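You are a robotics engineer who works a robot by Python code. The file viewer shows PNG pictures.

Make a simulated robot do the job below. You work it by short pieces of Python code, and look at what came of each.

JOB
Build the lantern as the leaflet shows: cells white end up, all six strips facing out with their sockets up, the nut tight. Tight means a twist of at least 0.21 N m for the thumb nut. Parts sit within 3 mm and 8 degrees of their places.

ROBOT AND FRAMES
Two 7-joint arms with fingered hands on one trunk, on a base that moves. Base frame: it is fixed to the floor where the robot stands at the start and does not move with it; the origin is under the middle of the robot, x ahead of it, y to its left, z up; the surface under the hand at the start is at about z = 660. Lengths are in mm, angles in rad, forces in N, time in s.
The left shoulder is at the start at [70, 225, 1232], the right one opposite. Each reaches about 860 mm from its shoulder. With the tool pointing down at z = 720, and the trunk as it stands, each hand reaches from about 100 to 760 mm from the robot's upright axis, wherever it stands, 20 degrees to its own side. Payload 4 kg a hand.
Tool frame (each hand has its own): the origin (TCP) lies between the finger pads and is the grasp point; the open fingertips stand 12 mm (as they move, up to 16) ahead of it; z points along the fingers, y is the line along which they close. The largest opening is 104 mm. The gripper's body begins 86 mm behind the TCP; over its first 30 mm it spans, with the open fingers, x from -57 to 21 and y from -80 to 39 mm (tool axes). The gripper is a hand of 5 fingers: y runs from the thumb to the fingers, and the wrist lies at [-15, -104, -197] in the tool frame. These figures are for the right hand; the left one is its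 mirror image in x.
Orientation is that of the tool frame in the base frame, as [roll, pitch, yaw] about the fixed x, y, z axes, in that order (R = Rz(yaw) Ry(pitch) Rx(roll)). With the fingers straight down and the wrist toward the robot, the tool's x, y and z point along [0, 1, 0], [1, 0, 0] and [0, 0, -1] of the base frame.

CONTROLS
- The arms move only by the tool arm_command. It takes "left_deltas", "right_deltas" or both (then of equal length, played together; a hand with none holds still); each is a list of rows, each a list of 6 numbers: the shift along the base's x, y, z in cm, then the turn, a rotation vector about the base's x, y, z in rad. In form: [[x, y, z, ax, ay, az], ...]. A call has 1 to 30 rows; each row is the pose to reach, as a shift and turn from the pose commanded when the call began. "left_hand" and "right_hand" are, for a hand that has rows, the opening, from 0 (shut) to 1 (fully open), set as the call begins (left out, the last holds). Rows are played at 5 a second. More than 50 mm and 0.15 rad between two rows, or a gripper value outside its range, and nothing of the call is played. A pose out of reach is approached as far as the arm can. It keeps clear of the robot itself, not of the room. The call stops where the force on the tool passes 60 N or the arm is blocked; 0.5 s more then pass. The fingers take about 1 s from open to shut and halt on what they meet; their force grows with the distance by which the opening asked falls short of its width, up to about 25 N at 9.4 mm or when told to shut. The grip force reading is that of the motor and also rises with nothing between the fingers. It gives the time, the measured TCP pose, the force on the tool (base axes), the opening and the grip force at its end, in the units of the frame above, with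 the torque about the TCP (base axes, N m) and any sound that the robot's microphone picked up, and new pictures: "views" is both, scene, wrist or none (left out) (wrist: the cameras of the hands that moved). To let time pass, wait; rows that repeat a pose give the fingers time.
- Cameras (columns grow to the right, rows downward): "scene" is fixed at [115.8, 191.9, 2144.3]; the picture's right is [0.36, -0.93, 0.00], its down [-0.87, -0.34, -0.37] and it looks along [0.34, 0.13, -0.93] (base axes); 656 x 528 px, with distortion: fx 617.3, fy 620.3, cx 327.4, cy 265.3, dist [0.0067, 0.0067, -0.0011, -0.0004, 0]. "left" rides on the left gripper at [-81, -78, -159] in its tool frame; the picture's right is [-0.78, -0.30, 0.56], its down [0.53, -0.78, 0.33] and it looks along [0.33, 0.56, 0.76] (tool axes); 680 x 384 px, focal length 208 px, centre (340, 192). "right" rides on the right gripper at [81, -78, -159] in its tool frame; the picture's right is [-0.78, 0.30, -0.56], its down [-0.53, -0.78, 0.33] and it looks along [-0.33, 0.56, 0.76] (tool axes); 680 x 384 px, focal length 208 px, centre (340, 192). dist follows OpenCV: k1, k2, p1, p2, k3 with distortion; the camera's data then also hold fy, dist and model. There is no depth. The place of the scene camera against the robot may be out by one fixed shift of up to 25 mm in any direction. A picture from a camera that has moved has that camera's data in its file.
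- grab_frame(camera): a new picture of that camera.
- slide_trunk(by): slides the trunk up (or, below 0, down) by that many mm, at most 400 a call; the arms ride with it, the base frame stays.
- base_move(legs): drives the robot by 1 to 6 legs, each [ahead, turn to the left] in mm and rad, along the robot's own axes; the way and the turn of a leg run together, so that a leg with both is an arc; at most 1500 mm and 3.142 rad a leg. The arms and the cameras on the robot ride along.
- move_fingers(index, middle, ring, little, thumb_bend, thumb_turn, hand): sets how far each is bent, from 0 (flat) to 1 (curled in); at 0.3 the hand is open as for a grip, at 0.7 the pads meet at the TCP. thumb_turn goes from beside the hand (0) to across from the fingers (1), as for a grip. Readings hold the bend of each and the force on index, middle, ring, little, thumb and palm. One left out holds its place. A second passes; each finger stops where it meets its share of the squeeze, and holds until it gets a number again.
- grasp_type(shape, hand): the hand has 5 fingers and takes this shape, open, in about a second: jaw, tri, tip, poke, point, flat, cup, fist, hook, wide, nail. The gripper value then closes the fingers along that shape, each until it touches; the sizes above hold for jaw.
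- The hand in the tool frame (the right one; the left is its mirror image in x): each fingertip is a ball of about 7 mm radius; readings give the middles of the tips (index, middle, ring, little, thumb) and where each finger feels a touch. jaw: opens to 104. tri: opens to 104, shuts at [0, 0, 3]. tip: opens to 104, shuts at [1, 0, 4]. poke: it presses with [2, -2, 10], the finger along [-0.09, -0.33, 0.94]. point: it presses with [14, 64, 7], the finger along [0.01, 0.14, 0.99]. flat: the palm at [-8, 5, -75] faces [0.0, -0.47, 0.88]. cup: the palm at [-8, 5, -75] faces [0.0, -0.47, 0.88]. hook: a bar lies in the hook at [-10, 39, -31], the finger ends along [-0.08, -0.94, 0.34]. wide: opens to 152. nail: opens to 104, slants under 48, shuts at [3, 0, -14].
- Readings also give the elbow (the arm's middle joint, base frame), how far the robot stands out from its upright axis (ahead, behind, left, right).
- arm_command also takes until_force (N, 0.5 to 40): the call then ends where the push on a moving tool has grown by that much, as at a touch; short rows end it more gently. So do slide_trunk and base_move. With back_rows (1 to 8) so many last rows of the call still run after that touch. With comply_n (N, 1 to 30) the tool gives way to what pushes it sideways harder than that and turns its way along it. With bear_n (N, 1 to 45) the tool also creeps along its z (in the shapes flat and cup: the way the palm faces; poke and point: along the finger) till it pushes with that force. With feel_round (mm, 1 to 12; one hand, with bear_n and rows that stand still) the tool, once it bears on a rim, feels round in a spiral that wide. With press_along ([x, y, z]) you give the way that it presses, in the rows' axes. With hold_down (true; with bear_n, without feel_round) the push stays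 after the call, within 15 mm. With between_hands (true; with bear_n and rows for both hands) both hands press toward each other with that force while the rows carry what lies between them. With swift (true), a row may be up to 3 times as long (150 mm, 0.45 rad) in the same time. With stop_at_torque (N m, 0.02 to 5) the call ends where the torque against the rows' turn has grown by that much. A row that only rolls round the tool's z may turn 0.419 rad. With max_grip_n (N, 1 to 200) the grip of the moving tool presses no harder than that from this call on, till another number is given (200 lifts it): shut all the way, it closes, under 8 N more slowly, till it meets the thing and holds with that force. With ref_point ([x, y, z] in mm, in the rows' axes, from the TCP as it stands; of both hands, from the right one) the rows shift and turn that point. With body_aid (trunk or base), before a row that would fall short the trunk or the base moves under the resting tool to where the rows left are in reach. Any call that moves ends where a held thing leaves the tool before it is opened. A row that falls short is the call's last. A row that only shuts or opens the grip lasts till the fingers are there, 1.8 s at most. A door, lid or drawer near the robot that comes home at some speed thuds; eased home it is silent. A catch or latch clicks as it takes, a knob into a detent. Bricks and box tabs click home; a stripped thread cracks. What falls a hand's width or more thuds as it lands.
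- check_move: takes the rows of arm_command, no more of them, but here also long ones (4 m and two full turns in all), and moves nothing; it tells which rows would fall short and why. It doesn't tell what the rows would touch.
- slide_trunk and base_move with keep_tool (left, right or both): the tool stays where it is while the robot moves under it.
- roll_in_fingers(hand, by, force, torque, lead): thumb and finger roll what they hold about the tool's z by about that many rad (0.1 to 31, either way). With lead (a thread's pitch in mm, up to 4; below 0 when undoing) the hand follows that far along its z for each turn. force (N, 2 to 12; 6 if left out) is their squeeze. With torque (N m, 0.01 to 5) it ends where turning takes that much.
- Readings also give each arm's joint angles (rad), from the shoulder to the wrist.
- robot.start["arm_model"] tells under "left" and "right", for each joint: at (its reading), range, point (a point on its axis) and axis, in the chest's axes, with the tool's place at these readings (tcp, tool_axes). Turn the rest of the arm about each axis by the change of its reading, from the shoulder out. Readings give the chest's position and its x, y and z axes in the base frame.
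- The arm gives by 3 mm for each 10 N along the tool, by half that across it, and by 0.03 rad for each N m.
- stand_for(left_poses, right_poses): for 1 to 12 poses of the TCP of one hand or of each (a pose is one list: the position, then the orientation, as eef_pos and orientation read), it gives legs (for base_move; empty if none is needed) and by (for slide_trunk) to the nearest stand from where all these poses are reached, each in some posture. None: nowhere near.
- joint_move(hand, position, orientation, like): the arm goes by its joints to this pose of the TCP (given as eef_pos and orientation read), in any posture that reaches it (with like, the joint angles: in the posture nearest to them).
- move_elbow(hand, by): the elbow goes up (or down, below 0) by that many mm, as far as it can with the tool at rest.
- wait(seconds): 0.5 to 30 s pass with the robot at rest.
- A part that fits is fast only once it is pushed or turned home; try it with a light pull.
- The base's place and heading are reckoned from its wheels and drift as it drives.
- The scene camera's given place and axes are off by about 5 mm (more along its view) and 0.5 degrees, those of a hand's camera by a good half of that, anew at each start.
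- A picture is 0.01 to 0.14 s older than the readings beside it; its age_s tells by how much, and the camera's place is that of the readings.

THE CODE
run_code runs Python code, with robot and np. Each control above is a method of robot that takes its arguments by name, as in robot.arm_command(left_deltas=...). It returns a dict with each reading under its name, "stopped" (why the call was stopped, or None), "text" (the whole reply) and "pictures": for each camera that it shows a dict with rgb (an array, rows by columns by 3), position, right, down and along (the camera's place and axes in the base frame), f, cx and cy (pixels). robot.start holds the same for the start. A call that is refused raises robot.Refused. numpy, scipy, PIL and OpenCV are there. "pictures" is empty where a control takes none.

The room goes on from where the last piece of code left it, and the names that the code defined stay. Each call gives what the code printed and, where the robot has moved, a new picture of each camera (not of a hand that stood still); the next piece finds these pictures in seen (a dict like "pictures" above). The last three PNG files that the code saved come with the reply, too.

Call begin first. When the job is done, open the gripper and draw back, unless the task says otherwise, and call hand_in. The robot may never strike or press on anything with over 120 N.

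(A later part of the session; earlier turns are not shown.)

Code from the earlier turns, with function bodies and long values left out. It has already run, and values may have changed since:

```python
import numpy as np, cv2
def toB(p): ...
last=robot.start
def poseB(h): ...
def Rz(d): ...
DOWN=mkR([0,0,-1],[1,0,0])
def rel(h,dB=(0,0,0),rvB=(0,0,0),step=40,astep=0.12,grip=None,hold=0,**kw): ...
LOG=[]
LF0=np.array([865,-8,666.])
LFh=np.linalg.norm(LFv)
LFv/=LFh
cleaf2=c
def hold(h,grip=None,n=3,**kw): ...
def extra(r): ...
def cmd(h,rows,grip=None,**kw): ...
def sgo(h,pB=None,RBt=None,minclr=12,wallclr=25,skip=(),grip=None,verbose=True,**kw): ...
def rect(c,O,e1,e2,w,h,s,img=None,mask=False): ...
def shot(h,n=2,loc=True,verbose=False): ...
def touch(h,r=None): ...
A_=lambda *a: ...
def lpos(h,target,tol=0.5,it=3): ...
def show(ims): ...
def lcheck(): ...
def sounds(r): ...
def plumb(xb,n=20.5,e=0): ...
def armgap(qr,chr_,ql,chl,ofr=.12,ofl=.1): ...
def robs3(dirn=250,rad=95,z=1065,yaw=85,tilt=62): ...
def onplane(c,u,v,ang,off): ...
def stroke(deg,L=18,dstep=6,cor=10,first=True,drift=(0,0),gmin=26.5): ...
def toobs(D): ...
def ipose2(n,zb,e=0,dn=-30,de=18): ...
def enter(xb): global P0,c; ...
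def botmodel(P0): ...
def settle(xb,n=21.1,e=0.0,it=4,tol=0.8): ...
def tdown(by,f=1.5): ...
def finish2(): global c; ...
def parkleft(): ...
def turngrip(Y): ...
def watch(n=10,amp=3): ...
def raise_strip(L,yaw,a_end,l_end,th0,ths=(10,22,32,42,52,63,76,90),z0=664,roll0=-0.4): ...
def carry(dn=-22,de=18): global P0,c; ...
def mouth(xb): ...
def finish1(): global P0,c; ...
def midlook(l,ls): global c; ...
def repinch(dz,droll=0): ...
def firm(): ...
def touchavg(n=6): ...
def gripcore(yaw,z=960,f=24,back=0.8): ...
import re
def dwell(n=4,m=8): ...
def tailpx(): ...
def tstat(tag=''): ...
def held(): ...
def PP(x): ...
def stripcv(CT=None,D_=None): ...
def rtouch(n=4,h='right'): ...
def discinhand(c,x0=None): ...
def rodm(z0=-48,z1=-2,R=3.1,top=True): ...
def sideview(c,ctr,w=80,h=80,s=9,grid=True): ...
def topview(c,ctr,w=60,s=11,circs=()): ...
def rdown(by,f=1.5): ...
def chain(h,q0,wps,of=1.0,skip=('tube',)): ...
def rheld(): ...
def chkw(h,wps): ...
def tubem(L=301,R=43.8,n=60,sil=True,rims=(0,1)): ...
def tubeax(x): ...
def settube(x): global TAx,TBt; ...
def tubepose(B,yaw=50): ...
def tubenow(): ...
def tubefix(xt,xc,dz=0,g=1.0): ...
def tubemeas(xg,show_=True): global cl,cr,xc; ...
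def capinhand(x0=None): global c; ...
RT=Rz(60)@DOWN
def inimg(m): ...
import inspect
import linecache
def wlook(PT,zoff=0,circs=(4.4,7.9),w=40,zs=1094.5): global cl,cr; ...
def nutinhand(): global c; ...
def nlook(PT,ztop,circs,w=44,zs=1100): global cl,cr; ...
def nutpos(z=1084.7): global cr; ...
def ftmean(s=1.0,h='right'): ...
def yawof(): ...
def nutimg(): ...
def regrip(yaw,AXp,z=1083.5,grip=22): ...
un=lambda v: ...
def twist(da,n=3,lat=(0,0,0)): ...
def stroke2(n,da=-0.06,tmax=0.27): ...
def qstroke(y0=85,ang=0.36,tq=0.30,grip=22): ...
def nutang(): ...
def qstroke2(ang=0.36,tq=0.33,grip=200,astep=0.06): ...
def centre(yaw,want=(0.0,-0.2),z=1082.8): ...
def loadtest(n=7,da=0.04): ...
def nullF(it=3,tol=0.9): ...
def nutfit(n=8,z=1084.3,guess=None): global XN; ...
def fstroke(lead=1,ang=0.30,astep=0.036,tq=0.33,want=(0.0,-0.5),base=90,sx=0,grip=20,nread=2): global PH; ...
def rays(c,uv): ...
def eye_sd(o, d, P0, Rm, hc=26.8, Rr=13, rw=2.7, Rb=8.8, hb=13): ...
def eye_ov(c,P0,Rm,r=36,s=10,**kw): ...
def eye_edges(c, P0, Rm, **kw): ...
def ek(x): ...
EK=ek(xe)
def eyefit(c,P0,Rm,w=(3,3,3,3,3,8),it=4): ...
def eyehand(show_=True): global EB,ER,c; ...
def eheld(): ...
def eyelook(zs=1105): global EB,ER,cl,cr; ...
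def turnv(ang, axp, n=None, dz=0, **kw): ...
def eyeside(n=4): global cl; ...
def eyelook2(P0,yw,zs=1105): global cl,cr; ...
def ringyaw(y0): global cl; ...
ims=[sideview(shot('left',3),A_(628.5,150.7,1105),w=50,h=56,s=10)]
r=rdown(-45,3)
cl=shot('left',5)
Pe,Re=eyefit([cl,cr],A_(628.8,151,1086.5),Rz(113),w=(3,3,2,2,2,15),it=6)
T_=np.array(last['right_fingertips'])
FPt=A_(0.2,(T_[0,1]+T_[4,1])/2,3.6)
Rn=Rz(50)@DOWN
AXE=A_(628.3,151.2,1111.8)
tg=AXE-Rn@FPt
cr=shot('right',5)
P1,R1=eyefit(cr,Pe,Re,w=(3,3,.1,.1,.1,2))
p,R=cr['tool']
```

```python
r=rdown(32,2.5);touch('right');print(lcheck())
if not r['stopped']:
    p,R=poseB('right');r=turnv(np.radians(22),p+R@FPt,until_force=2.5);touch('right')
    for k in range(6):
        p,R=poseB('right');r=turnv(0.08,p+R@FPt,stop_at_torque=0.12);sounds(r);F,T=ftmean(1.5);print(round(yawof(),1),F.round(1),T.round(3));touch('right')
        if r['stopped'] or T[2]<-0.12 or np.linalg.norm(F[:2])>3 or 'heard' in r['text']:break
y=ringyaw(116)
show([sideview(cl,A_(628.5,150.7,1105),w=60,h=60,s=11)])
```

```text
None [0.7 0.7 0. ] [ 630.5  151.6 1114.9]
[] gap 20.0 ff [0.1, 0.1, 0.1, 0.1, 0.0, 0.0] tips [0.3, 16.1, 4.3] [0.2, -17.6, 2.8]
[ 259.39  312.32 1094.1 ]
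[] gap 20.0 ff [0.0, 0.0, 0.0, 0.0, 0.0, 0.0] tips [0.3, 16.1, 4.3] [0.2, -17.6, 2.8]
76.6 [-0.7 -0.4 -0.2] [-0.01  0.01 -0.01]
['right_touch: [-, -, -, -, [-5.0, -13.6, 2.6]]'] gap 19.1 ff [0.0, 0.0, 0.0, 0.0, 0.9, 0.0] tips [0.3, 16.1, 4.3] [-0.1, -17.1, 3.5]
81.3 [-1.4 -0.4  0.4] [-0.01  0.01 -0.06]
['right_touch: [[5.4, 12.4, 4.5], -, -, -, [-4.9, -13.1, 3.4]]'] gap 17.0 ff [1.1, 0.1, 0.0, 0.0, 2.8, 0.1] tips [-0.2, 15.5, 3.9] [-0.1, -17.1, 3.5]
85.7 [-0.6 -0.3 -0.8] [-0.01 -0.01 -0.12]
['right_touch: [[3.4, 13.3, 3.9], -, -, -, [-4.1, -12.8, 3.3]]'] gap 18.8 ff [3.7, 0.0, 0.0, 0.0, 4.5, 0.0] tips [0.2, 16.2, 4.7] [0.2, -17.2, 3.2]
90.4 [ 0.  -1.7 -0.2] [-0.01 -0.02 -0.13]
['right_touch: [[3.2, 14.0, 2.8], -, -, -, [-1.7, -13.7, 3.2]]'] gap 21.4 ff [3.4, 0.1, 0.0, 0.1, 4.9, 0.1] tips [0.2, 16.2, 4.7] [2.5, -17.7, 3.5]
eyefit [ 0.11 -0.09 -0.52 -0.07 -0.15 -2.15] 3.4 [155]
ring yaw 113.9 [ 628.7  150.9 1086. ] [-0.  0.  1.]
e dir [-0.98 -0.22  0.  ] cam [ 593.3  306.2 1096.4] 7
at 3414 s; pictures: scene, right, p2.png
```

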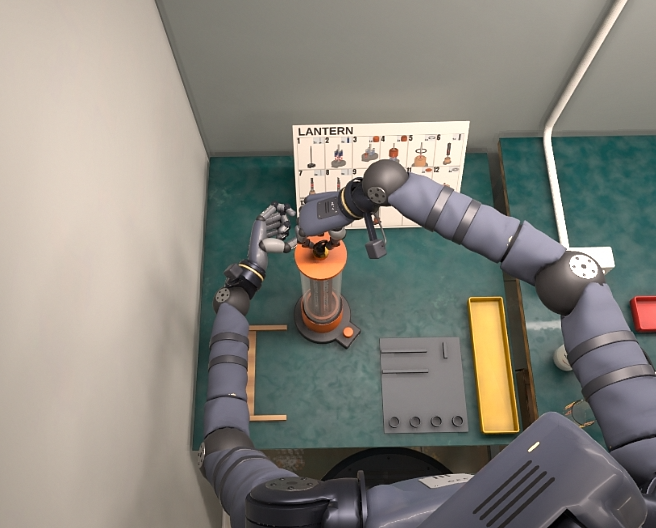

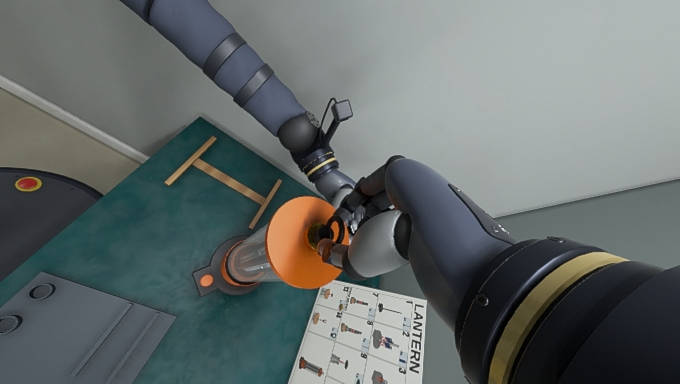

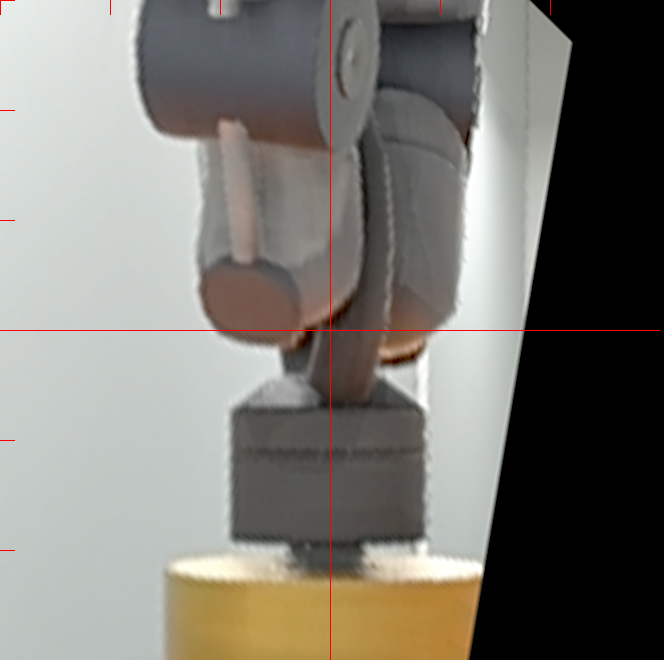

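```python
p,R=poseB('right');r=turnv(np.radians(-35),p+R@FPt,until_force=6);touch('right')
r=rdown(-45,3);touch('right')
sgo('right',A_(570,-10,1165),RT,step=25,astep=0.08,skip=('rod',))
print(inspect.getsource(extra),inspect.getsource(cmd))
allsrc={k:''.join(linecache.cache[k][2]) for k in linecache.cache if k.startswith('code')}
for k in sorted(allsrc,key=lambda k:int(k[4:])):
    for l in allsrc[k].split('\n'):
        if 'bear_n' in l or 'snap\'' in l or 'click' in l:print(k,l.strip()[:170])
```

```text
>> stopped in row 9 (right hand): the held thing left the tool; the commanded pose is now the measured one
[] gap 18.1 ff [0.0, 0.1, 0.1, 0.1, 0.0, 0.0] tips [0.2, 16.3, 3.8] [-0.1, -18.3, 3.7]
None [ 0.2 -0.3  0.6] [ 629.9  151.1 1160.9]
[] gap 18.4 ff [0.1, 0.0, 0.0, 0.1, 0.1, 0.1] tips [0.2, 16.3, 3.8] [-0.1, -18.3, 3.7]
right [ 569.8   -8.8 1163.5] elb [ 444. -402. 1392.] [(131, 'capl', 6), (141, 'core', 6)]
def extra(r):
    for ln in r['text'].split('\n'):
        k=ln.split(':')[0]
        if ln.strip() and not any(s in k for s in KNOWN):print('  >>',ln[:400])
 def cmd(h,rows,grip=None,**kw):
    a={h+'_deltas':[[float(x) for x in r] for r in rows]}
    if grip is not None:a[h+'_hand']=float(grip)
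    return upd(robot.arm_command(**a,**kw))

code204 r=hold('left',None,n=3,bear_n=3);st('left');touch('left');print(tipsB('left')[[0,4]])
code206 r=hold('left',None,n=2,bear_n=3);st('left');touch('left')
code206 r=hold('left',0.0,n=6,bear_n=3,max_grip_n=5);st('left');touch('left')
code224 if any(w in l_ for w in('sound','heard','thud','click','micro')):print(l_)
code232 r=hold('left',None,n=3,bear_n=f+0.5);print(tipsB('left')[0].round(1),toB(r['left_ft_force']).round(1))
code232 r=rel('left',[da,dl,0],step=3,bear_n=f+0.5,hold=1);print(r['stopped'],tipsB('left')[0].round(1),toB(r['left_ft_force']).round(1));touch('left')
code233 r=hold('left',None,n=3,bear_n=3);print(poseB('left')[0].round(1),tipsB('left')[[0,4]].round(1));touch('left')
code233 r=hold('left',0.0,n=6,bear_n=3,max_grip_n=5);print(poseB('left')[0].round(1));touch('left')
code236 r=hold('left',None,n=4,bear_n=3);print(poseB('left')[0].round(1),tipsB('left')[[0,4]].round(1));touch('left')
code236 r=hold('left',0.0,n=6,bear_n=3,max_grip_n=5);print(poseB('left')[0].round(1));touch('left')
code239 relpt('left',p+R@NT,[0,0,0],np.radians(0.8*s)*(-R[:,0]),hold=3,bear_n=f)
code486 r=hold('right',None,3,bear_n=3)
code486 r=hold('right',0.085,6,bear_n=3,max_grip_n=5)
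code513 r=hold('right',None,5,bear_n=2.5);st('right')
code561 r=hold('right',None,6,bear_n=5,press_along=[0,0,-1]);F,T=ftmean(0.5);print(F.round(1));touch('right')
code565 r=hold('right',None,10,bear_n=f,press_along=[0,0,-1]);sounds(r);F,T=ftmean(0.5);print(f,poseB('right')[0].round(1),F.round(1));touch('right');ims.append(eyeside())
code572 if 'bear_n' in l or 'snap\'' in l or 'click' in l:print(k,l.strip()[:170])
at 3421 s; pictures: scene, right
```

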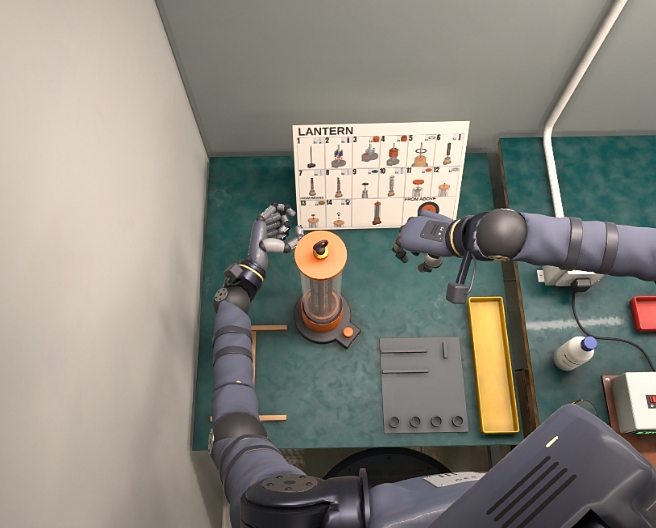

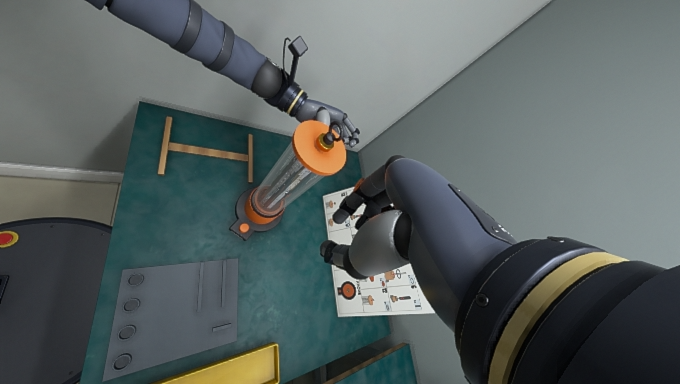

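```python
for k in sorted(allsrc,key=lambda k:int(k[4:])):
    for l in allsrc[k].split('\n'):
        m=[float(x) for x in re.findall(r'until_force=([\d.]+)',l)]+[float(x) for x in re.findall(r'[rt]down\([^,()]+,([\d.]+)\)',l)]
        if (m and max(m)>=6) or re.search(r'press|push|seat|home',l):print(k,l.strip()[:200])
```

```text
code2 np.set_printoptions(precision=1,suppress=True,linewidth=150)
code148 pts_={'lipL':((305,352),(306,342)),'lipR':((508,352),(505,342)),'lipR_out':((630,352),(627,342)),'lipL_out':((181,352),(184,342)),'wallR_lead':((539,222),(534,226)),'wallR_top':((598,135),(594,142)),'
code306 p,R=poseB('left');print(ne(p+R@SPT),'seat',1038.8-285+LP)
code335 r=upd(robot.slide_trunk(by=40.0,until_force=15,keep_tool='right'));print(r['stopped']);touch('left');held()
code336 r=upd(robot.slide_trunk(by=float(1436-last['chest position'][2]),until_force=15,keep_tool='right'));print(r['stopped']);touch('left');held()
code352 r=upd(robot.slide_trunk(by=float(1436-last['chest position'][2]),until_force=15,keep_tool='right'));print(r['stopped']);touch('left');held()
code376 r=upd(robot.slide_trunk(by=float(1436-chest),until_force=15,keep_tool='right'));print(r['stopped'],r['chest position']);held();touch('left')
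code384 for by in(12,-12):r=upd(robot.slide_trunk(by=float(by),keep_tool='right',until_force=15));print(r['stopped'],r['left_finger_force'],r['left_finger forces'])
code402 for by in(25,-25):r=upd(robot.slide_trunk(by=float(by),keep_tool='right',until_force=15));print(r['stopped'],r['left_finger_force'],r['left_finger forces'])
code407 r=rel('left',[0,-1.0,-2.0],step=0.8,until_force=10,hold=2);print(r['stopped'],tipsB('left')[0].round(1),toB(r['left_ft_force']).round(1));touch('left');sounds(r)
code410 for by in(25,-25):r=upd(robot.slide_trunk(by=float(by),keep_tool='right',until_force=15));print(r['stopped'],r['left_finger_force'],r['left_finger forces'])
code412 for by in(10,-10):r=upd(robot.slide_trunk(by=float(by),keep_tool='right',until_force=15));print(r['stopped'],r['left_finger_force'],r['left_finger forces'],r['left_finger_gap'])
code414 r=upd(robot.slide_trunk(by=float(by),until_force=15,keep_tool='right'));print(r['stopped'],r['left_finger forces'],r['left_finger_gap']);held()
code414 r=upd(robot.slide_trunk(by=float(by),until_force=15,keep_tool='right'));print(r['stopped'],r['chest position'][2],r['left_finger forces'],r['left_finger_gap']);held()
code459 r=upd(robot.slide_trunk(by=float(by),until_force=15,keep_tool='left'));print(r['stopped'],r['chest position'][2],r['right_finger forces']);rheld()
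code472 for by in(20,-20):r=upd(robot.slide_trunk(by=float(by),keep_tool='left',until_force=10));print(r['stopped'])
code505 r=rdown(-15,6);rtouch(3)
code550 for by in(12,-12):r=upd(robot.slide_trunk(by=float(by),keep_tool='left',until_force=10))
code561 r=hold('right',None,6,bear_n=5,press_along=[0,0,-1]);F,T=ftmean(0.5);print(F.round(1));touch('right')
code565 r=hold('right',None,10,bear_n=f,press_along=[0,0,-1]);sounds(r);F,T=ftmean(0.5);print(f,poseB('right')[0].round(1),F.round(1));touch('right');ims.append(eyeside())
code572 p,R=poseB('right');r=turnv(np.radians(-35),p+R@FPt,until_force=6);touch('right')
at 3421 s; pictures: none, as the robot has not moved
```

```python
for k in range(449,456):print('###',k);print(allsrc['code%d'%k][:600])
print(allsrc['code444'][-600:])
idx=[(i,c_['hand'],toB(c_['position']).round()) for i,c_ in enumerate(LOG) if 600<i<700]
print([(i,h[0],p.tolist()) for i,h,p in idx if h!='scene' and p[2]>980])
```

```text
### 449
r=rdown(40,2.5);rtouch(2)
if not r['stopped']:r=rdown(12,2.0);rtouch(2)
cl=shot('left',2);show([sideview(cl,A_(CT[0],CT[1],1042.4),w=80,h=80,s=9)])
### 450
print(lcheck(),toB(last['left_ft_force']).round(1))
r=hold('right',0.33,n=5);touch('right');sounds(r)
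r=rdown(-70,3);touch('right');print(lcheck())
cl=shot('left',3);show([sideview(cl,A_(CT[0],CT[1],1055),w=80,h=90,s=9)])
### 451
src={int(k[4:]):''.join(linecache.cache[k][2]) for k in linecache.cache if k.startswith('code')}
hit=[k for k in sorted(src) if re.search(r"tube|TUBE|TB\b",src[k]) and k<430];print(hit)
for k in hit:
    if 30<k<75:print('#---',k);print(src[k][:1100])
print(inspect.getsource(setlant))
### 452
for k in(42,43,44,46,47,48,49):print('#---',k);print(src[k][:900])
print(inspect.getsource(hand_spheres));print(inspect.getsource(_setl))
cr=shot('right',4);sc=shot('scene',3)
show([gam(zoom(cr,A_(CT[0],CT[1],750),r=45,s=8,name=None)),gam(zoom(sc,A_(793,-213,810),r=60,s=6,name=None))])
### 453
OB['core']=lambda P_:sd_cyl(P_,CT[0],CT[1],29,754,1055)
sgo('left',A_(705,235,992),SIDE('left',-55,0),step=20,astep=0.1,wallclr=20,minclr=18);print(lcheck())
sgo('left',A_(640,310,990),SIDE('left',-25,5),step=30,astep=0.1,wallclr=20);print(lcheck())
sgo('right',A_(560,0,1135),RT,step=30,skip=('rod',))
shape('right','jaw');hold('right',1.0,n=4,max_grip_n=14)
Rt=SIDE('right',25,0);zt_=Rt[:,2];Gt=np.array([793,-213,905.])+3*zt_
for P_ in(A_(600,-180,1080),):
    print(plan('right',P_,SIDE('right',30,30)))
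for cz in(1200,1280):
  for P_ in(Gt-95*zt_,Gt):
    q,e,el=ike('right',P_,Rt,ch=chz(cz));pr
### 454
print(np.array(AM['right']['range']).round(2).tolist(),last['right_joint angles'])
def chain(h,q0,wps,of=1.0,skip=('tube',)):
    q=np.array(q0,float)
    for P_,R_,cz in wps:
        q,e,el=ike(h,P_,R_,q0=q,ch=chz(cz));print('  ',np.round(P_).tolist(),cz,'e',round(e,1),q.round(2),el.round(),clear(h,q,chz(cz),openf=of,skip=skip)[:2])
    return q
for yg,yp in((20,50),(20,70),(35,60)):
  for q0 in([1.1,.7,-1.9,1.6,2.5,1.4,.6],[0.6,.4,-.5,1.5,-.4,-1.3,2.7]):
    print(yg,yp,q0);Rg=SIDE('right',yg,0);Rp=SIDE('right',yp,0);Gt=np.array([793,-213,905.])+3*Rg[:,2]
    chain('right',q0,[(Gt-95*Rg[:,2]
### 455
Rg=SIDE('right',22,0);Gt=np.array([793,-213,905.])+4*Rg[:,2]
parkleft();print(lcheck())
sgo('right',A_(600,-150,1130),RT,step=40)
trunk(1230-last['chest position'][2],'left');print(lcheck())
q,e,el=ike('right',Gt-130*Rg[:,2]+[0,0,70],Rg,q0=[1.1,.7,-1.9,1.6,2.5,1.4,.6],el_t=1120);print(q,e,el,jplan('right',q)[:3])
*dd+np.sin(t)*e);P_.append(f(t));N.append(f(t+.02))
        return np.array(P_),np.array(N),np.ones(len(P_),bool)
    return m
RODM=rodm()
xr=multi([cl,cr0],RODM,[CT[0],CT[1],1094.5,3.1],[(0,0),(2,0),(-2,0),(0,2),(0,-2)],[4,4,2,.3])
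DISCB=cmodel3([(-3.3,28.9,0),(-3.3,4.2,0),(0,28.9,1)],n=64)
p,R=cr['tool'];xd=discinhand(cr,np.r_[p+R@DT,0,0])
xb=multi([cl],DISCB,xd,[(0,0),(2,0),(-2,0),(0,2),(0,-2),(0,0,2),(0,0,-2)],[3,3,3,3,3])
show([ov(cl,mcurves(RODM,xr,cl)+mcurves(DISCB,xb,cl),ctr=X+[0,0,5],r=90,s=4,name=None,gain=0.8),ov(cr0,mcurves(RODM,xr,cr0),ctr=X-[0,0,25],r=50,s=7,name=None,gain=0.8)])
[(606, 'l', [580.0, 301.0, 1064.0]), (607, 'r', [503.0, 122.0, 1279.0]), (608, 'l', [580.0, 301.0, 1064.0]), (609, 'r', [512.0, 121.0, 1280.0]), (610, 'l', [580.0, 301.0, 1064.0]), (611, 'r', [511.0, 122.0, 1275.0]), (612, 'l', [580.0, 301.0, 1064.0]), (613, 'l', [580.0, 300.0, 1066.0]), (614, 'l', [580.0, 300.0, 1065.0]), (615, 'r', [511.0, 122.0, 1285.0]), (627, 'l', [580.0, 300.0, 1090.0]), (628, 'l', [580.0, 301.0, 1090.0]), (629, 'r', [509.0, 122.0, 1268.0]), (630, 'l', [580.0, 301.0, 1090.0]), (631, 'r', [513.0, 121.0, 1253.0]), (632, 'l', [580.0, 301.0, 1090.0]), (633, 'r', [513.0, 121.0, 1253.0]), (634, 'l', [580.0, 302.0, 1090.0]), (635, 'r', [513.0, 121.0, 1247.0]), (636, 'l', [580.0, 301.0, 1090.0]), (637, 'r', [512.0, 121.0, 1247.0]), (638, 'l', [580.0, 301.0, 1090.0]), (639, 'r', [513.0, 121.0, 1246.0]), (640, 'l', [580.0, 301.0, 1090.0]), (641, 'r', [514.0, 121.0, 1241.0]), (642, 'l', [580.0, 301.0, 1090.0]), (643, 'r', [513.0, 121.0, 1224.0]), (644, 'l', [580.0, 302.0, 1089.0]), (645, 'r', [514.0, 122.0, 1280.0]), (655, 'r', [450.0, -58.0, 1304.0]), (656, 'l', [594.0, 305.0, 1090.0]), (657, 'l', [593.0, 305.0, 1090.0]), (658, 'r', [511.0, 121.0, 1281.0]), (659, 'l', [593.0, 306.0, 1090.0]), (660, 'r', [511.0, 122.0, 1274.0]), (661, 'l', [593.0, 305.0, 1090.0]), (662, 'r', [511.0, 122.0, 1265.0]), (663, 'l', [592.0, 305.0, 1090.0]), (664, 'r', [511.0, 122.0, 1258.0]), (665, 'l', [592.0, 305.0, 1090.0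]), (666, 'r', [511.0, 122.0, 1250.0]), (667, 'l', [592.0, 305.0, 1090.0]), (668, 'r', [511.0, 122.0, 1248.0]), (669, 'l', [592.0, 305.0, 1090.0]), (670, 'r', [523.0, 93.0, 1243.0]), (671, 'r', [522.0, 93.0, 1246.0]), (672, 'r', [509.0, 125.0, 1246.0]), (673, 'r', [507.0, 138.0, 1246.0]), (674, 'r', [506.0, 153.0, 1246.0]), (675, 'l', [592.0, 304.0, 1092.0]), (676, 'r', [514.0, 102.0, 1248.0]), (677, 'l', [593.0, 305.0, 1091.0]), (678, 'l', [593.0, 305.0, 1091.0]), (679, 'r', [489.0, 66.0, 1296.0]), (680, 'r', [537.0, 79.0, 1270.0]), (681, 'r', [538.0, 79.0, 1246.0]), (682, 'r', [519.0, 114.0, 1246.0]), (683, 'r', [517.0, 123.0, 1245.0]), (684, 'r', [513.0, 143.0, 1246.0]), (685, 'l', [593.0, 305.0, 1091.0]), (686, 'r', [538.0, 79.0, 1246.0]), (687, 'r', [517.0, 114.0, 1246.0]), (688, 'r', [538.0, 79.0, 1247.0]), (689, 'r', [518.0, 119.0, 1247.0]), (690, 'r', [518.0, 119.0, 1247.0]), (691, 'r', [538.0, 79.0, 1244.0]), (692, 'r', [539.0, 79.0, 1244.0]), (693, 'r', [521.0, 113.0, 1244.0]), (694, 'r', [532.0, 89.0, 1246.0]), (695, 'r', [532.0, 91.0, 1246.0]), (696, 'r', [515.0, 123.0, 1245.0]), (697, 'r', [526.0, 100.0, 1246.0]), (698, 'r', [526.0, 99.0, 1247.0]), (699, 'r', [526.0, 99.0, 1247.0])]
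at 3421 s; pictures: none, as the robot has not moved
```

```python
L_i=[(i,toB(c_['position']).round().tolist()) for i,c_ in enumerate(LOG) if 570<i<606 and c_['hand']=='left'];print(L_i)
sel=[i for i,p in L_i if p[2]>1040 and abs(p[0]-570)<25];print(sel)
def sv(i,z,w=90,h=90,s=8):return sideview(LOG[i],A_(619.4,148.1,z),w=w,h=h,s=s,grid=False)
show([sv(sel[0],1075,h=110,s=7),sv(sel[-1],1045,h=110,s=7)])
```

```text
[(571, [567.0, 285.0, 1075.0]), (573, [567.0, 285.0, 1075.0]), (574, [567.0, 285.0, 1073.0]), (575, [567.0, 285.0, 1072.0]), (579, [538.0, 340.0, 1087.0]), (581, [538.0, 340.0, 1087.0]), (583, [532.0, 211.0, 896.0]), (585, [532.0, 211.0, 896.0]), (587, [532.0, 210.0, 896.0]), (589, [532.0, 211.0, 896.0]), (591, [532.0, 211.0, 896.0]), (593, [531.0, 211.0, 896.0]), (595, [532.0, 212.0, 896.0])]
[571, 573, 574, 575]
e dir [-0.93 -0.36  0.  ] cam [ 566.9  284.9 1074.8] 11
e dir [-0.93 -0.36  0.  ] cam [ 566.7  284.9 1071.9] 11
at 3421 s; pictures: p3.png
```

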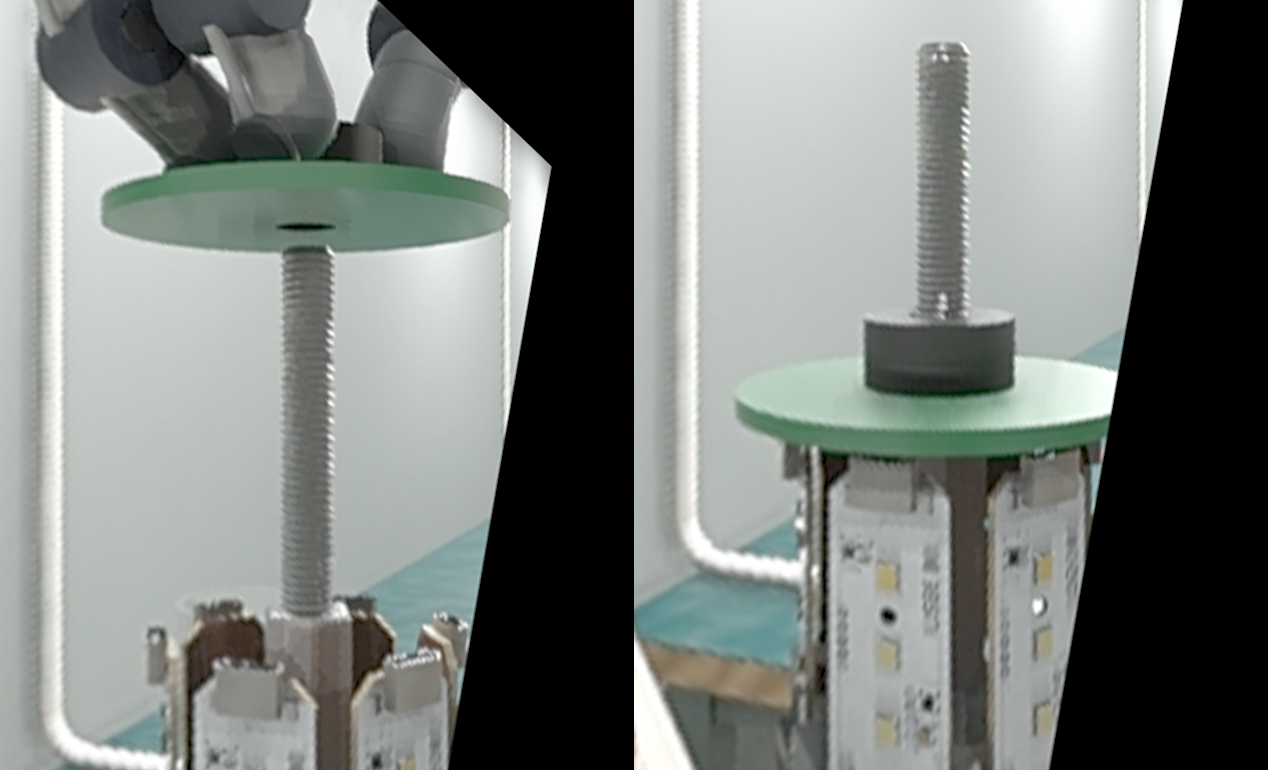

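```python
cand=[]
for i,c_ in enumerate(LOG):
    if c_['hand']=='scene':continue
    p=toB(c_['position']);dist=np.linalg.norm(p-(LF0+LFv*150))
    if dist<330:cand.append((i,c_['hand'][0],p.round().tolist(),round(dist)))
print(cand)
im=rect(cleaf2,LF0+LFv*LFh+[0,215,0],[0,-1,0],-LFv,430,300,3.7);show([im])
```

```text
[(7, 'r', [751.0, -31.0, 959.0], 247), (8, 'r', [703.0, -44.0, 885.0], 252), (9, 'r', [727.0, -22.0, 907.0], 237), (10, 'r', [726.0, -24.0, 909.0], 239), (11, 'r', [729.0, -20.0, 912.0], 237), (12, 'r', [725.0, -23.0, 907.0], 238), (40, 'l', [896.0, 289.0, 898.0], 316), (277, 'r', [738.0, 50.0, 999.0], 289), (278, 'r', [755.0, 62.0, 979.0], 266), (279, 'r', [760.0, 44.0, 978.0], 258), (280, 'r', [714.0, 46.0, 939.0], 270), (281, 'r', [704.0, 47.0, 923.0], 269)]
at 3421 s; pictures: p4.png
```

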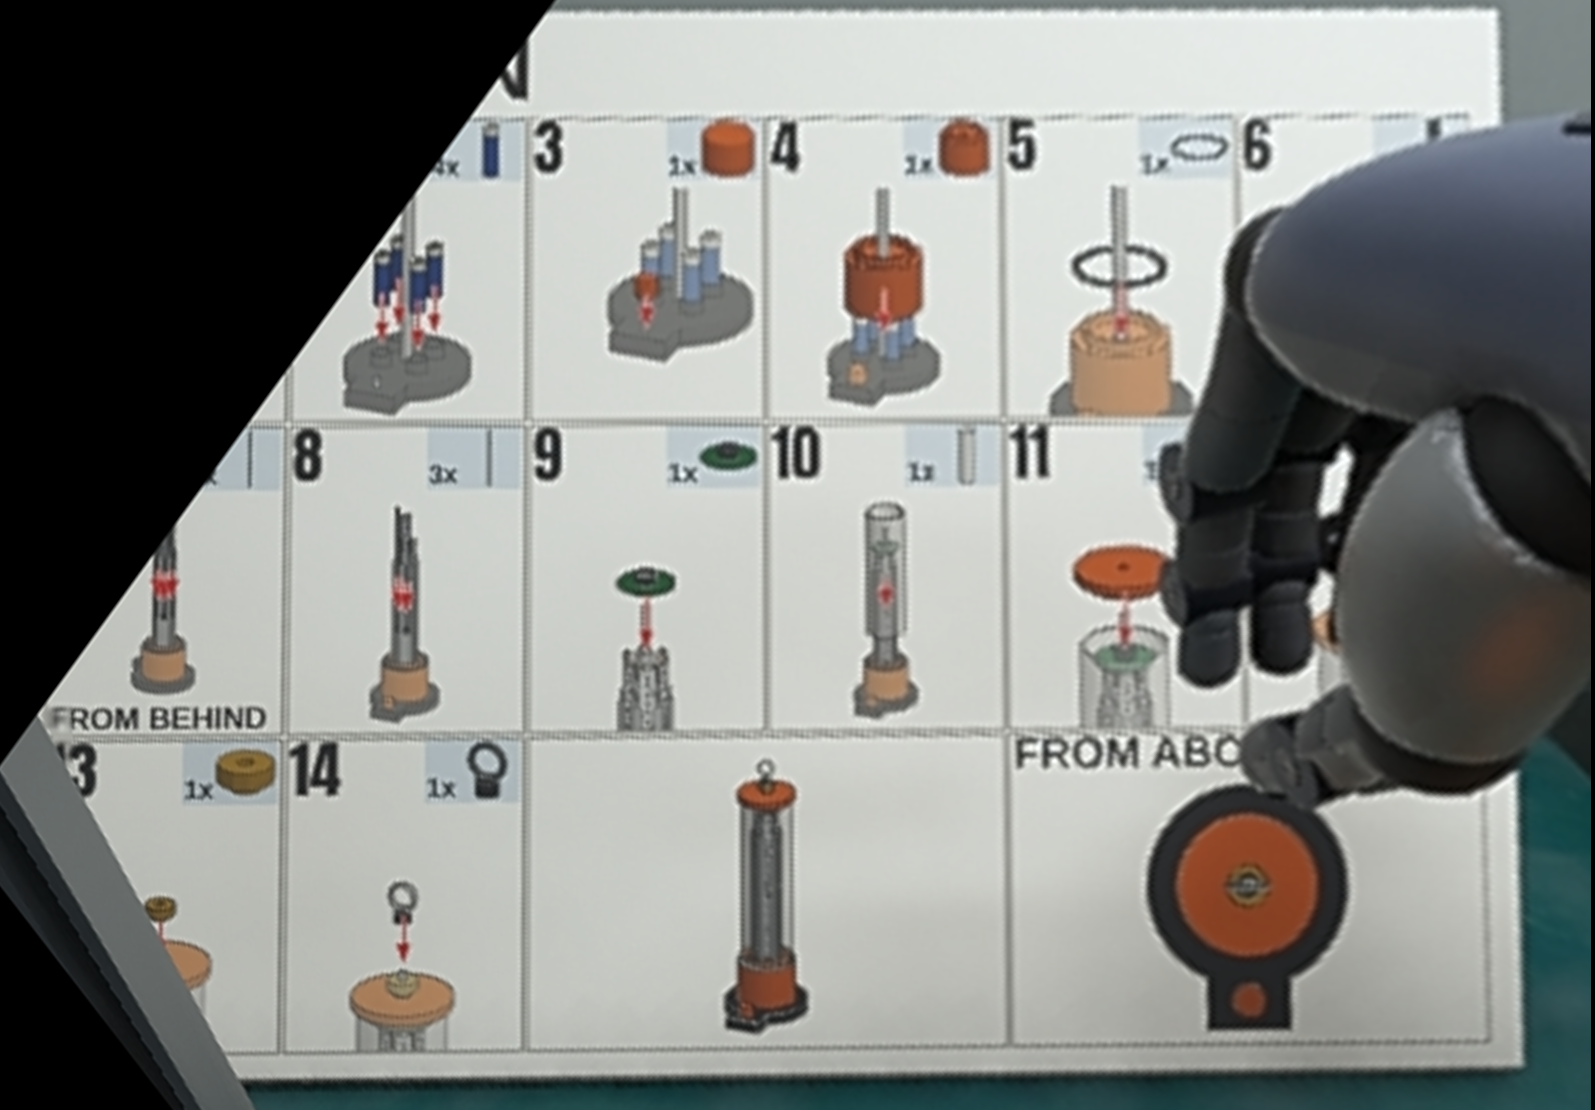

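```python
hits=[k for k in sorted(allsrc,key=lambda k:int(k[4:])) if re.search(r'knob|KNOB|KN\b|btn|button|shaft|SH\b',allsrc[k]) and int(k[4:])<180];print(hits)
for k in sorted(allsrc,key=lambda k:int(k[4:])):
    n=int(k[4:])
    if 95<=n<=140:print(n,allsrc[k].strip().replace('\n',' | ')[:260])
```

```text
t_joint angles'])) | Rh2=Rx(-3)@Rh | sgo('right',[520,90,960],Rh2,step=20);sgo('right',[535,100,1195],Rh2,step=20) | jgo('left',[690,260,1020],SIDE('left',-50,5)) | cr=shot('right',2,verbo
111 def predict(c,IH,h): |     p,R=c['tool'];ax=R@np.radians(IH[1]);ax/=np.linalg.norm(ax);o=p+R@IH[0]-ax*h |     return np.r_[o,np.degrees(-np.arcsin(ax[1])),np.degrees(np.arcsin(ax[0]))] | IH=inhand(c,x) | def meas_h(extra=()): |     c=shot('right',2);x=fitmodel
112 def center_h(tol=0.6): |     for i in range(3): |         c,x=meas_h();d=np.r_[BC-mid(x,72)[:2],0] |         if np.linalg.norm(d)<tol:break |         rel('right',d,hold=1) |     return c,x | def down(h,dz,step=6,f=3.0): |     p,R=poseB(h);q,e,el,w=plan(h,p-[0,
113 hold('right',0.4,3);srel('right',[0,-70,0],step=15,skip=['rod']) | sgo('right',[620,10,860],SIDE('right',80,50)) | trunk(-80) | jgo('left',[620,235,790],SIDE('left',-50,30)) | cr=shot('right',3,verbose=True);cl=shot('left',3,verbose=True) | x=fitmodel([cr,cl],
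114 for k in range(4):OB.pop(f'sock{k}') | OB['lant']=lambda P_:sd_cyl(P_,BC[0],BC[1],50,660,765) | print(x);HZ=682.3 | Rr=SIDE('right',90,69);RC=np.array([508.2,-49.7,676.0]);Gr=RC-3*Rr[:,2] | sgo('right',Gr+[0,0,45],Rr,grip=1.0) | r=upd(robot.move_fingers(index=
115 import inspect, time | print(time.strftime('%H:%M:%S', time.gmtime())) | for f in ['cmd','go','rel','hold','sgo','srel','jgo','lgo','down','fine','trunk','shape','chk','plan','ik','ike','clear','shot','projB','bpB','triB','camB','rect','zoom','ov','hcat','circ
116 try: |     print(inspect.getsource(fine)) | except Exception as e: print('nosrc',e) | print(np.round(tipsB('right'),1)) | print(Gr, RC); print(np.round(Rr,3)) | print(np.round(c['tool'][0],2)); print(np.round(c['tool'][1],3)) | print(last.keys()) | print(OB.ke
117 for f in ['upd','cmd','go','rel','hold','sgo','srel','jgo','lgo','down','trunk','shape','chk','plan','ik','ike','clear','shot','projB','bpB','triB','camB','rect','zoom','ov','hcat','circ','fitmodel','cmodel','cmodel3','cyl','mcurves','mid','inhand','predict','
118 for f in ['cmd','go','rel','hold','sgo','srel','jgo','lgo','down','trunk','shape','chk','plan','body','localize','edges_along']: |     try: print(inspect.getsource(globals()[f])) |     except Exception as e: print(f,'nosrc',e)
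119 Gr=RC+[0,0,0.5]-Rr@np.array([3,0,3.]) | print(Gr) | p=c['tool'][0] | rel('right',[Gr[0]-p[0],Gr[1]-p[1],0],step=5,hold=1) | down('right',p[2]-Gr[2]-0.5,step=5,f=2.5) | c=fine('right',Gr,Rr,tol=0.5,it=2) | print(np.round(tipsB('right'),1)) | r=hold('right',0.0,
120 c=shot('right');p=c['tool'][0] | r=rel('right',[0,0,-(p[2]-Gr[2]-0.5)],step=5,until_force=2.5) | print(r['stopped']) | c=fine('right',Gr,Rr,tol=0.5,it=2) | print(np.round(tipsB('right'),1)) | r=hold('right',0.0,n=10,max_grip_n=4) | st('right');print(last['righ
121 def touch(h,r=None): |     r=r or last |     t=[l for l in r['text'].split('\n') if l.startswith(h+'_touch')] |     print(t, 'gap',r[h+'_finger_gap'],'ff',r[h+'_finger forces'], 'tips',r[h+'_fingertips'][0],r[h+'_fingertips'][4]) | RING=cmodel3([(0,48.0,0),(0,
122 r=rel('right',[0,0,-8],step=4,hold=1,until_force=2) | r=hold('right',1.0,n=4);touch('right',r) | print(r['right_bend']) | c=shot('right') | x=fitmodel([c],RING,[510,-48.5,679.4,0,0],sig0=[3,3,.3,.5,.5]) | xr2=x.copy() | Gr=np.array([x[0],x[1],677.0])-Rr@np.arr
123 r=rel('right',[0,0,8],step=4,hold=2);touch('right',r) | c=shot('right') | x=fitmodel([c],RING,[508.5,-48,687.4,0,0],sig0=[3,3,3,5,5]) | p,R=c['tool'];print('in tool',R.T@(x[:3]-p)) | for k in range(4): |     r=upd(robot.wait(seconds=3));touch('right',r) |     
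124 r=rel('right',[0,0,25],step=10,hold=1) | r=hold('right',1.0,n=3) | c=shot('right') | im=rect(c,[600,30,679.4],[0,-1,0],[-1,0,0],160,160,5) | Image.fromarray(im).save('r2.png')
125 print(inspect.getsource(hand_spheres)) | x=fitmodel([c],RING,[526,-42,679.4,0,0],sig0=[3,3,.3,.5,.5]);xr=x.copy() | print(np.round(hand_spheres('right',0.1))) | print([k for k in globals() if k[0]!='_' and not callable(globals()[k])][:400])
126 S=hand_spheres('right',0.15) | for side in (+1,-1):  # +1: thumb inside (pinch at far rim) |   for tilt in (45,50,55,60,65): |     R=SIDE('right',90,tilt) |     W=S[:,:3]@R.T  # relative to TCP |     rod=np.array([-44*side,0])+(R@[0,0,3.5])[:2] |     up=W[:,2]
127 Rr=SIDE('right',90,50) | PR=np.array([xr[0]+44.1,xr[1],677.5]) | Gr=PR-Rr@np.array([0,0,3.0]) | r=rel('right',[0,0,15],grip=0.2) | sgo('right',Gr+[0,0,25],Rr,minclr=8) | c=fine('right',Gr+[0,0,20],Rr,tol=0.7,it=2) | print(last['right_fingertips'],last['right_f
128 r=rel('right',[-0.4,-0.3,-18.8],step=5,until_force=2.5);print(r['stopped']) | c=shot('right');p,R=c['tool'];T=np.array(last['right_fingertips'])@R.T+p;print(T[[0,4]]) | dz=677.4-T[[0,4],2].mean() | if abs(dz)>0.5: rel('right',[0,0,dz],hold=1) | r=hold('right',
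129 def fitscore(views,model,x,sr=1.2): |     n=0 |     for c in views: |         Pw,Pn,vis=model(np.array(x,float),c);ok,e,nn=edges_along(c,Pw,Pn,sr);ok&=vis |         d=np.abs(((np.atleast_2d(projB(c,Pw))-e)*nn).sum(1));n+=np.exp(-(d[ok]/0.5)**2).sum() |     ret
130 RT=R.T@(x[:3]-p)   # ring top centre in tool | Pover=np.array([BC[0],BC[1],1120.])-Rr@RT | print(Pover) | p0,R0_=poseB('right') | q,e,el,w=plan('right',[p0[0],p0[1],Pover[2]],Rr);print(q,e,el,w[:3]) | q,e,el,w=plan('right',Pover,Rr,q0=q,p0=np.array([p0[0],p0[1
131 def ringfit(c,views=()): |     p,R=c['tool'];n0=R@RN |     x0=np.r_[p+R@RT,np.degrees(-np.arcsin(n0[1])),np.degrees(np.arcsin(n0[0]))] |     x=fitmodel([c]+list(views),RING,x0,sig0=[2,2,2,3,3],srch=(2.5,1.8,1.2));print('in tool',R.T@(x[:3]-p),'score',fitscore(
132 rel('right',[-7,0,0],hold=1) | HEXV=[] | for dz in (90,45,40): |     r=srel('right',[0,0,-dz],minclr=8,step=10,until_force=3) |     if r['stopped']:break |     HEXV.append(shot('right')) | touch('right') | ims=[ov(k,[np.array([[BC[0],BC[1],z] for z in (1041.5,
133 k=HEXV[2] | for u,v in [(1443-1208,378),(1523-1208,402),(1602-1208,352),(1600-1208,268)]: |     X=bpB(k,239+u/6,178+v/6,1040.5);d=X[:2]-np.array(BC[:2]);print(X,np.hypot(*d),np.degrees(np.arctan2(d[1],d[0]))) | im=rect(k,[BC[0]+12,BC[1]+12,1041],[0,-1,0],[-1,0
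134 p,R=k['tool'];RT=R.T@(x[:3]-p);RN=R.T@Rot.from_rotvec(np.radians([x[3],x[4],0])).apply([0,0,1]) | HEXA=25.0 | r=srel('right',[0,0,-(x[2]-786)],minclr=7,step=10,until_force=3,skip=['lant']);print(r['stopped']);touch('right') | c=shot('right');cl=shot('left') | 
135 def relpt(h,pt,dB,rvB,**kw): |     p,R=poseB(h);Q=Rot.from_rotvec(rvB).as_matrix();pn=np.array(pt)+np.array(dB)+Q@(p-np.array(pt)) |     return rel(h,pn-p,rvB,**kw) | def ringnow(x0=None): |     global RT,RN,c,cl |     c=shot('right');cl=shot('left');x=ringfit
136 p,R=c['tool'];T=np.array(last['right_fingertips'])@R.T+p;print(T[[0,4]]) | r=rel('right',[-0.3,-0.3,-(T[4,2]-7-765.2-0.3)],step=1.5,until_force=1.5,hold=1);print(r['stopped']);touch('right') | x=ringnow();print(x[:3]-CC) | p,R=c['tool'];T=np.array(last['right_
137 st('right') | pt=(T[0]+T[4])/2 | r=relpt('right',pt,[-0.8,-1.3,0.3],np.radians([0,-5,0]),astep=0.02,until_force=2,hold=1);print(r['stopped']);touch('right');st('right') | x=ringnow();print(x[:3]-CC) | p,R=c['tool'];T=np.array(last['right_fingertips'])@R.T+p;pr
138 for k_ in (c,cl): |     a_=fitmodel([k_],COL,xc_*[1,1,1,0,0],sig0=[1,1,.1,.05,.05],srch=(1.5,1.2)) |     b_=fitmodel([k_],RING,x,sig0=[2,2,.3,1,1],srch=(1.5,1.2));print(b_[:3]-a_[:3]) | im=rect(c,[CC[0]+55,CC[1]+55,767],[0,-1,0],[-1,0,0],110,110,8);Image.froma
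139 pt=(T[0]+T[4])/2 | r=relpt('right',pt,[-0.6,-1.0,1.2],np.radians([0,-4.5,0]),astep=0.02,hold=1);print(r['stopped']);touch('right');st('right') | x=ringnow();print(x[:3]-CC) | p,R=c['tool'];T=np.array(last['right_fingertips'])@R.T+p;print(T[[0,4]]) | hcat([ov(k
140 r=rel('right',[0.7,0,-0.3],hold=1) | r=hold('right',0.17,n=4);touch('right');print(r['text'].split('\n')[0]) | r=rel('right',[0,0,25],step=8,hold=1) | c=shot('right');cl=shot('left') | x=fitmodel([c,cl],cmodel3([(0,48,1)]),[CC[0],CC[1],757.5,0,0],sig0=[1,1,2,2
at 3421 s; pictures: none, as the robot has not moved
```

```python
for n in range(84,108):
    s_=allsrc['code%d'%n].strip()
    print(n,s_.replace('\n',' | ')[:330])
```

```text
84 v4=shot('left',3) | def bparts2(x): |     o=[([x[0],x[1],x[3]],x[4],0)] |     for k in range(4): |         t=np.radians(x[2]+45+90*k);C=[x[0]+x[5]*np.cos(t),x[1]+x[5]*np.sin(t),x[6]];o+=[(C,x[7],-1),(C,x[8],1)] |     return o | pin=bpB(v3,186+(860-604)/5,187+579/5,693.6);s1=bpB(v3,186+(781-604)/5,187+358/5,695.5);s2=bpB(v3,186+(
85 def sock(k,x=None): |     x=xB if x is None else x;t=np.radians(x[2]+45+90*k);return np.array([x[0]+31.8*np.cos(t),x[1]+31.8*np.sin(t),695.]) | print([sock(k) for k in range(4)]) | BC=xB[:2].copy();OB['rod']=lambda P_:sd_cyl(P_,BC[0],BC[1],6,660,1096);OB['base']=lambda P_:sd_cyl(P_,BC[0],BC[1],72,660,695) | OB['bottle']=lambda P
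86 def fine(h,pB,RBt=None,tol=0.5,it=4,atol=0.4,verbose=True,**kw): |     for i in range(it+1): |         c=shot(h,1);p,R=c['tool'];d=np.array(pB)-p |         rv=Rot.from_matrix(RBt@R.T).as_rotvec() if RBt is not None else np.zeros(3) |         if verbose:print(' fine',d,np.degrees(rv),c.get('nloc')) |         if (np.linalg.norm(d)
87 hold('right',0.0,6,max_grip_n=10);st('right');print(last['right_fingertips'],last.get('right_touch')) | OB.pop('cell3') | rel('right',[0,0,25],step=5,hold=2);st('right');print(last['right_fingertips'],last.get('right_touch')) | c=shot('right');p,R=c['tool'];top=p+4*R[:,2]+[0,0,10] | ov(c,[circ(top,9.3),circ(top-[0,0,65],9.3)],r=
88 Rs=SIDE('right',110,65);S=sock(1) | sgo('right',[400,-150,800],Rc,step=25);sgo('right',[640,40,800],Rs,step=30) | jgo('left',[680,215,760],SIDE('left',-70,35));hold('left',0.05,3) | Pt=S+[0,0,15+55]-4*Rs[:,2] | sgo('right',Pt,Rs,minclr=3,step=15) | cr=shot('right',3,verbose=True);cl=shot('left',3,verbose=True) | def cyl(R_,H,n=2
89 def cellmodel(own): |     def m(x,c): |         P_,N_,V=CM(x,c) |         if c['hand']==own:V=V.copy();V[:60]=False |         return P_,N_,V |     return m | def meas_cell(own,x0,name='a.png'): |     cr=shot('right',2);cl=shot('left',2);m=cellmodel(own) |     x=fitmodel([cr,cl],m,x0,sig0=[5,5,5,5,5],srch=(2.5,2,1.5,1.2),usemask=
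90 r=rel('right',[-0.3,0,-20],step=1,until_force=3);st('right') | def meas_top(x0,views): |     return fitmodel(views,cmodel(lambda x:[([x[0],x[1],x[2]],9.3,0)]),x0,sig0=[5,5,5],usemask=False,srch=(3,2,1.5,1.2)) | cr=shot('right',2);cl=shot('left',2);p,R=cr['tool'] | t=meas_top(p+4*R[:,2]+[0,0,10],[cr,cl]);print(t-S) | hcat([ov(c,[
91 rel('right',[0,0.9,1.5],hold=1) | x=meas_cell('right',np.r_[S+[0,0,1],-2.2,0],None);print(x[:3]-S) | d=S-x[:3];d[2]=0 | if np.linalg.norm(d)>0.4: |     rel('right',d,hold=1);x=meas_cell('right',np.r_[S+[0,0,1],-2.2,0],None);print(x[:3]-S) | r=rel('right',[0,0,-20],step=1,until_force=3);st('right') | cr=shot('right',2);cl=shot('l
92 hold('right',0.27,4);rel('right',np.array([0,0,35])-12*Rs[:,2],step=8) | def addcell(k): |     s=sock(k);OB[f'sock{k}']=lambda P_:sd_cyl(P_,s[0],s[1],9.5,660,746) | addcell(1) | sgo('right',[640,30,810],Rs,minclr=5) | def pick_cell(h,i,R): |     G=np.array([CELL[i][0],CELL[i][1],720.])-4*R[:,2];mv=sgo if h=='right' else lgo |   
93 def insert_cell(h,x,tries=4): |     for t in range(tries): |         for i in range(4): |             d=S+[0,0,2.0]-x[:3] |             if np.linalg.norm(d[:2])<0.35 and abs(d[2])<1.5:break |             rel(h,d,step=4,hold=1);x=meas_cell(h,x+np.r_[d,0,0],None) |         z0=poseB(h)[0][2];r=rel(h,[0,0,-21],step=1,until_force=3);
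94 sgo('right',[640,25,810],SIDE('right',75,50),minclr=5);sgo('right',[660,25,775],SIDE('right',70,40),grip=0.1) | for yaw,tl in [(-100,65),(-90,65),(-110,65),(-75,70)]: |     R=SIDE('left',yaw,tl) |     for i in(0,1): |         q,e,el=ike('left',[CELL[i][0],CELL[i][1],724],R);print(yaw,tl,i,q,round(e,1),el.round(),clear('left',q,o
95 upd(robot.move_elbow(hand='right',by=60)) | Rl=SIDE('left',-100,65) | jgo('left',[560,210,840],SIDE('left',-75,55));hold('left',0.36,2) | jgo('left',[440,90,830],SIDE('left',-95,65)) | jgo('left',[363,-10,800],Rl) | def pick_cell(h,i,R): |     G=np.array([CELL[i][0],CELL[i][1],720.])-4*R[:,2] |     OB.pop(f'cell{i}',None);sgo(h,
96 def camB(h,p,R): |     mp,M=MNT[h];Rb=RB@R;M=Rb@M;return {'position':frB(p)+Rb@mp,'right':M[:,0],'down':M[:,1],'along':M[:,2],'f':207.7,'cx':340.,'cy':192.} | S=sock(2);Rs=SIDE('left',-105,65) | for p,R in [([600,30,770],SIDE('right',30,45)),([590,20,770],SIDE('right',20,35))]: |     c=camB('right',np.array(p,float),R);print(toB
97 jgo('left',[560,205,820],Rl);jgo('left',[645,195,800],Rs) | sgo('right',[600,25,775],SIDE('right',25,42)) | sgo('left',S+[0,0,15+55]-4*Rs[:,2],Rs,minclr=3,step=12) | x0=np.r_[S+[0,0,15],0,0];x=meas_cell('left',x0);print(x[:3]-S)
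98 t=insert_cell('left',x) | if t[2]<747: |     hold('left',0.27,4);rel('left',np.array([0,0,35])-12*Rs[:,2],step=8);addcell(2) |     sgo('right',[660,10,800],SIDE('right',70,40)) |     jgo('left',[560,210,830],Rl);jgo('left',[440,70,830],Rl);jgo('left',[363,-58,800],Rl)
99 pick_cell('left',1,Rl) | S=sock(3);Rs=SIDE('left',-55,65) | jgo('left',[440,70,830],Rl);jgo('left',[570,160,810],Rs) | sgo('right',[625,15,770],SIDE('right',50,38)) | sgo('left',S+[0,0,17+55]-4*Rs[:,2],Rs,minclr=3,step=12) | x0=np.r_[S+[0,0,17],0,0];x=meas_cell('left',x0);print(x[:3]-S)
100 def insert_cell2(h,x,tries=5): |     ax=Rot.from_rotvec(np.radians([x[3],x[4],0])).apply([0,0,65]);b=x[:3].copy();offs=[(0,0),(0.7,0),(-0.7,0),(0,0.7),(0,-0.7)] |     for t in range(tries): |         for i in range(4): |             d=S+[*offs[t],2.0]-b |             if np.linalg.norm(d[:2])<0.35 and abs(d[2])<1.5:break |       
101 hcat([ov(c,[circ([557.6,95.5,691],3,16),circ([557.6,95.5,680.5],3,16)],name=None,r=20,s=14,gain=0.6) for c in (cr,cl,v3,v4)],'a.png') | Rb=SIDE('right',62,68);Gb=np.array([xb[0],xb[1],675.5])-4*Rb[:,2] | upd(robot.move_elbow(hand='right',by=80)) | sgo('right',[520,-90,800],Rb);chk('right',Gb,Rb) | sgo('right',Gb+[0,0,30],Rb,grip
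102 c=fine('right',Gb,Rb,tol=0.7,atol=0.8,it=3,until_force=3);st('right') | hold('right',0.0,6,max_grip_n=12);print(last['right_finger_gap'],last['right_finger forces'],last.get('right_touch')) | rel('right',[0,0,20],step=5,hold=1);srel('right',[0,0,50],step=15);st('right') | c=shot('right');p,R=c['tool'];t=p+4*R[:,2]+[0,0,7.4] | xt
103 PIN,e=triB([(cr,292+249/14,340+274/14),(cl,384+328/14,333+283/14),(v3,219+253/14,283+278/14),(v4,412+320/14,327+281/14)]);print(PIN,e) | Rb2=SIDE('right',68,68) | sgo('right',[520,40,760],Rb2,step=25) | Pt=PIN+[0,0,8+10.5]-4*Rb2[:,2] | sgo('right',Pt+[0,0,15],Rb2,minclr=5,step=20);sgo('right',Pt,Rb2,minclr=0,step=10) | jgo('left
104 def meas_btn(x,name=None): |     cr=shot('right',2);cl=shot('left',2);x=fitmodel([cr,cl],btnm,x,sig0=[3,3,3,2,2],usemask=False,srch=(2.5,2,1.5,1.2)) |     if name:hcat([ov(c,mcurves(btnm,x,c)+[circ(PIN,2.5,16)],name=None,r=35,s=10,gain=0.7) for c in (cr,cl)],name) |     return x | def mid(x,h): return x[:3]+Rot.from_rotvec(np.ra
105 hold('right',0.33,4);rel('right',[0,0,30],step=8);OB['btn']=lambda P_:sd_cyl(P_,557.5,94.7,12,660,699) | sgo('right',[520,60,800],Rb2,minclr=5) | jgo('left',[640,270,850],SIDE('left',-45,25)) | cr=shot('right',2);cl=shot('left',2);x=fitmodel([cr,cl],btnm,x,sig0=[3,3,3,2,2],usemask=False) | Rh=SIDE('right',90,66);Gh=np.array([HX[
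106 Hc=np.array([422.6,138.9,739.2]);Gh=Hc-4*Rh[:,2];OB.pop('housing') | fine('right',Gh+[0,0,14],Rh,tol=1,it=2,verbose=False);fine('right',Gh,Rh,tol=0.7,atol=0.7,it=3,until_force=3) | hold('right',0.0,6,max_grip_n=14);st('right');print(last['right_fingertips'],last.get('right_touch')) | rel('right',[0,0,12],step=4,hold=2);st('right
107 jgo('left',[560,250,800],SIDE('left',-85,45)) | c=shot('right',2);cl=shot('left',2,verbose=True) | X=bpB(c,334.8,231.3,743.3);print(X) | x=fitmodel([c,cl],HOUS,[X[0],X[1],671.5,0,0],sig0=[4,4,4,4,4],usemask=False,srch=(2,2,1.5,1.2)) | hcat([ov(v,mcurves(HOUS,x,v),s=5,name=None) for v in(c,cl)],'b.png');print(tipsB('right')[[0,4]
at 3421 s; pictures: none, as the robot has not moved
```

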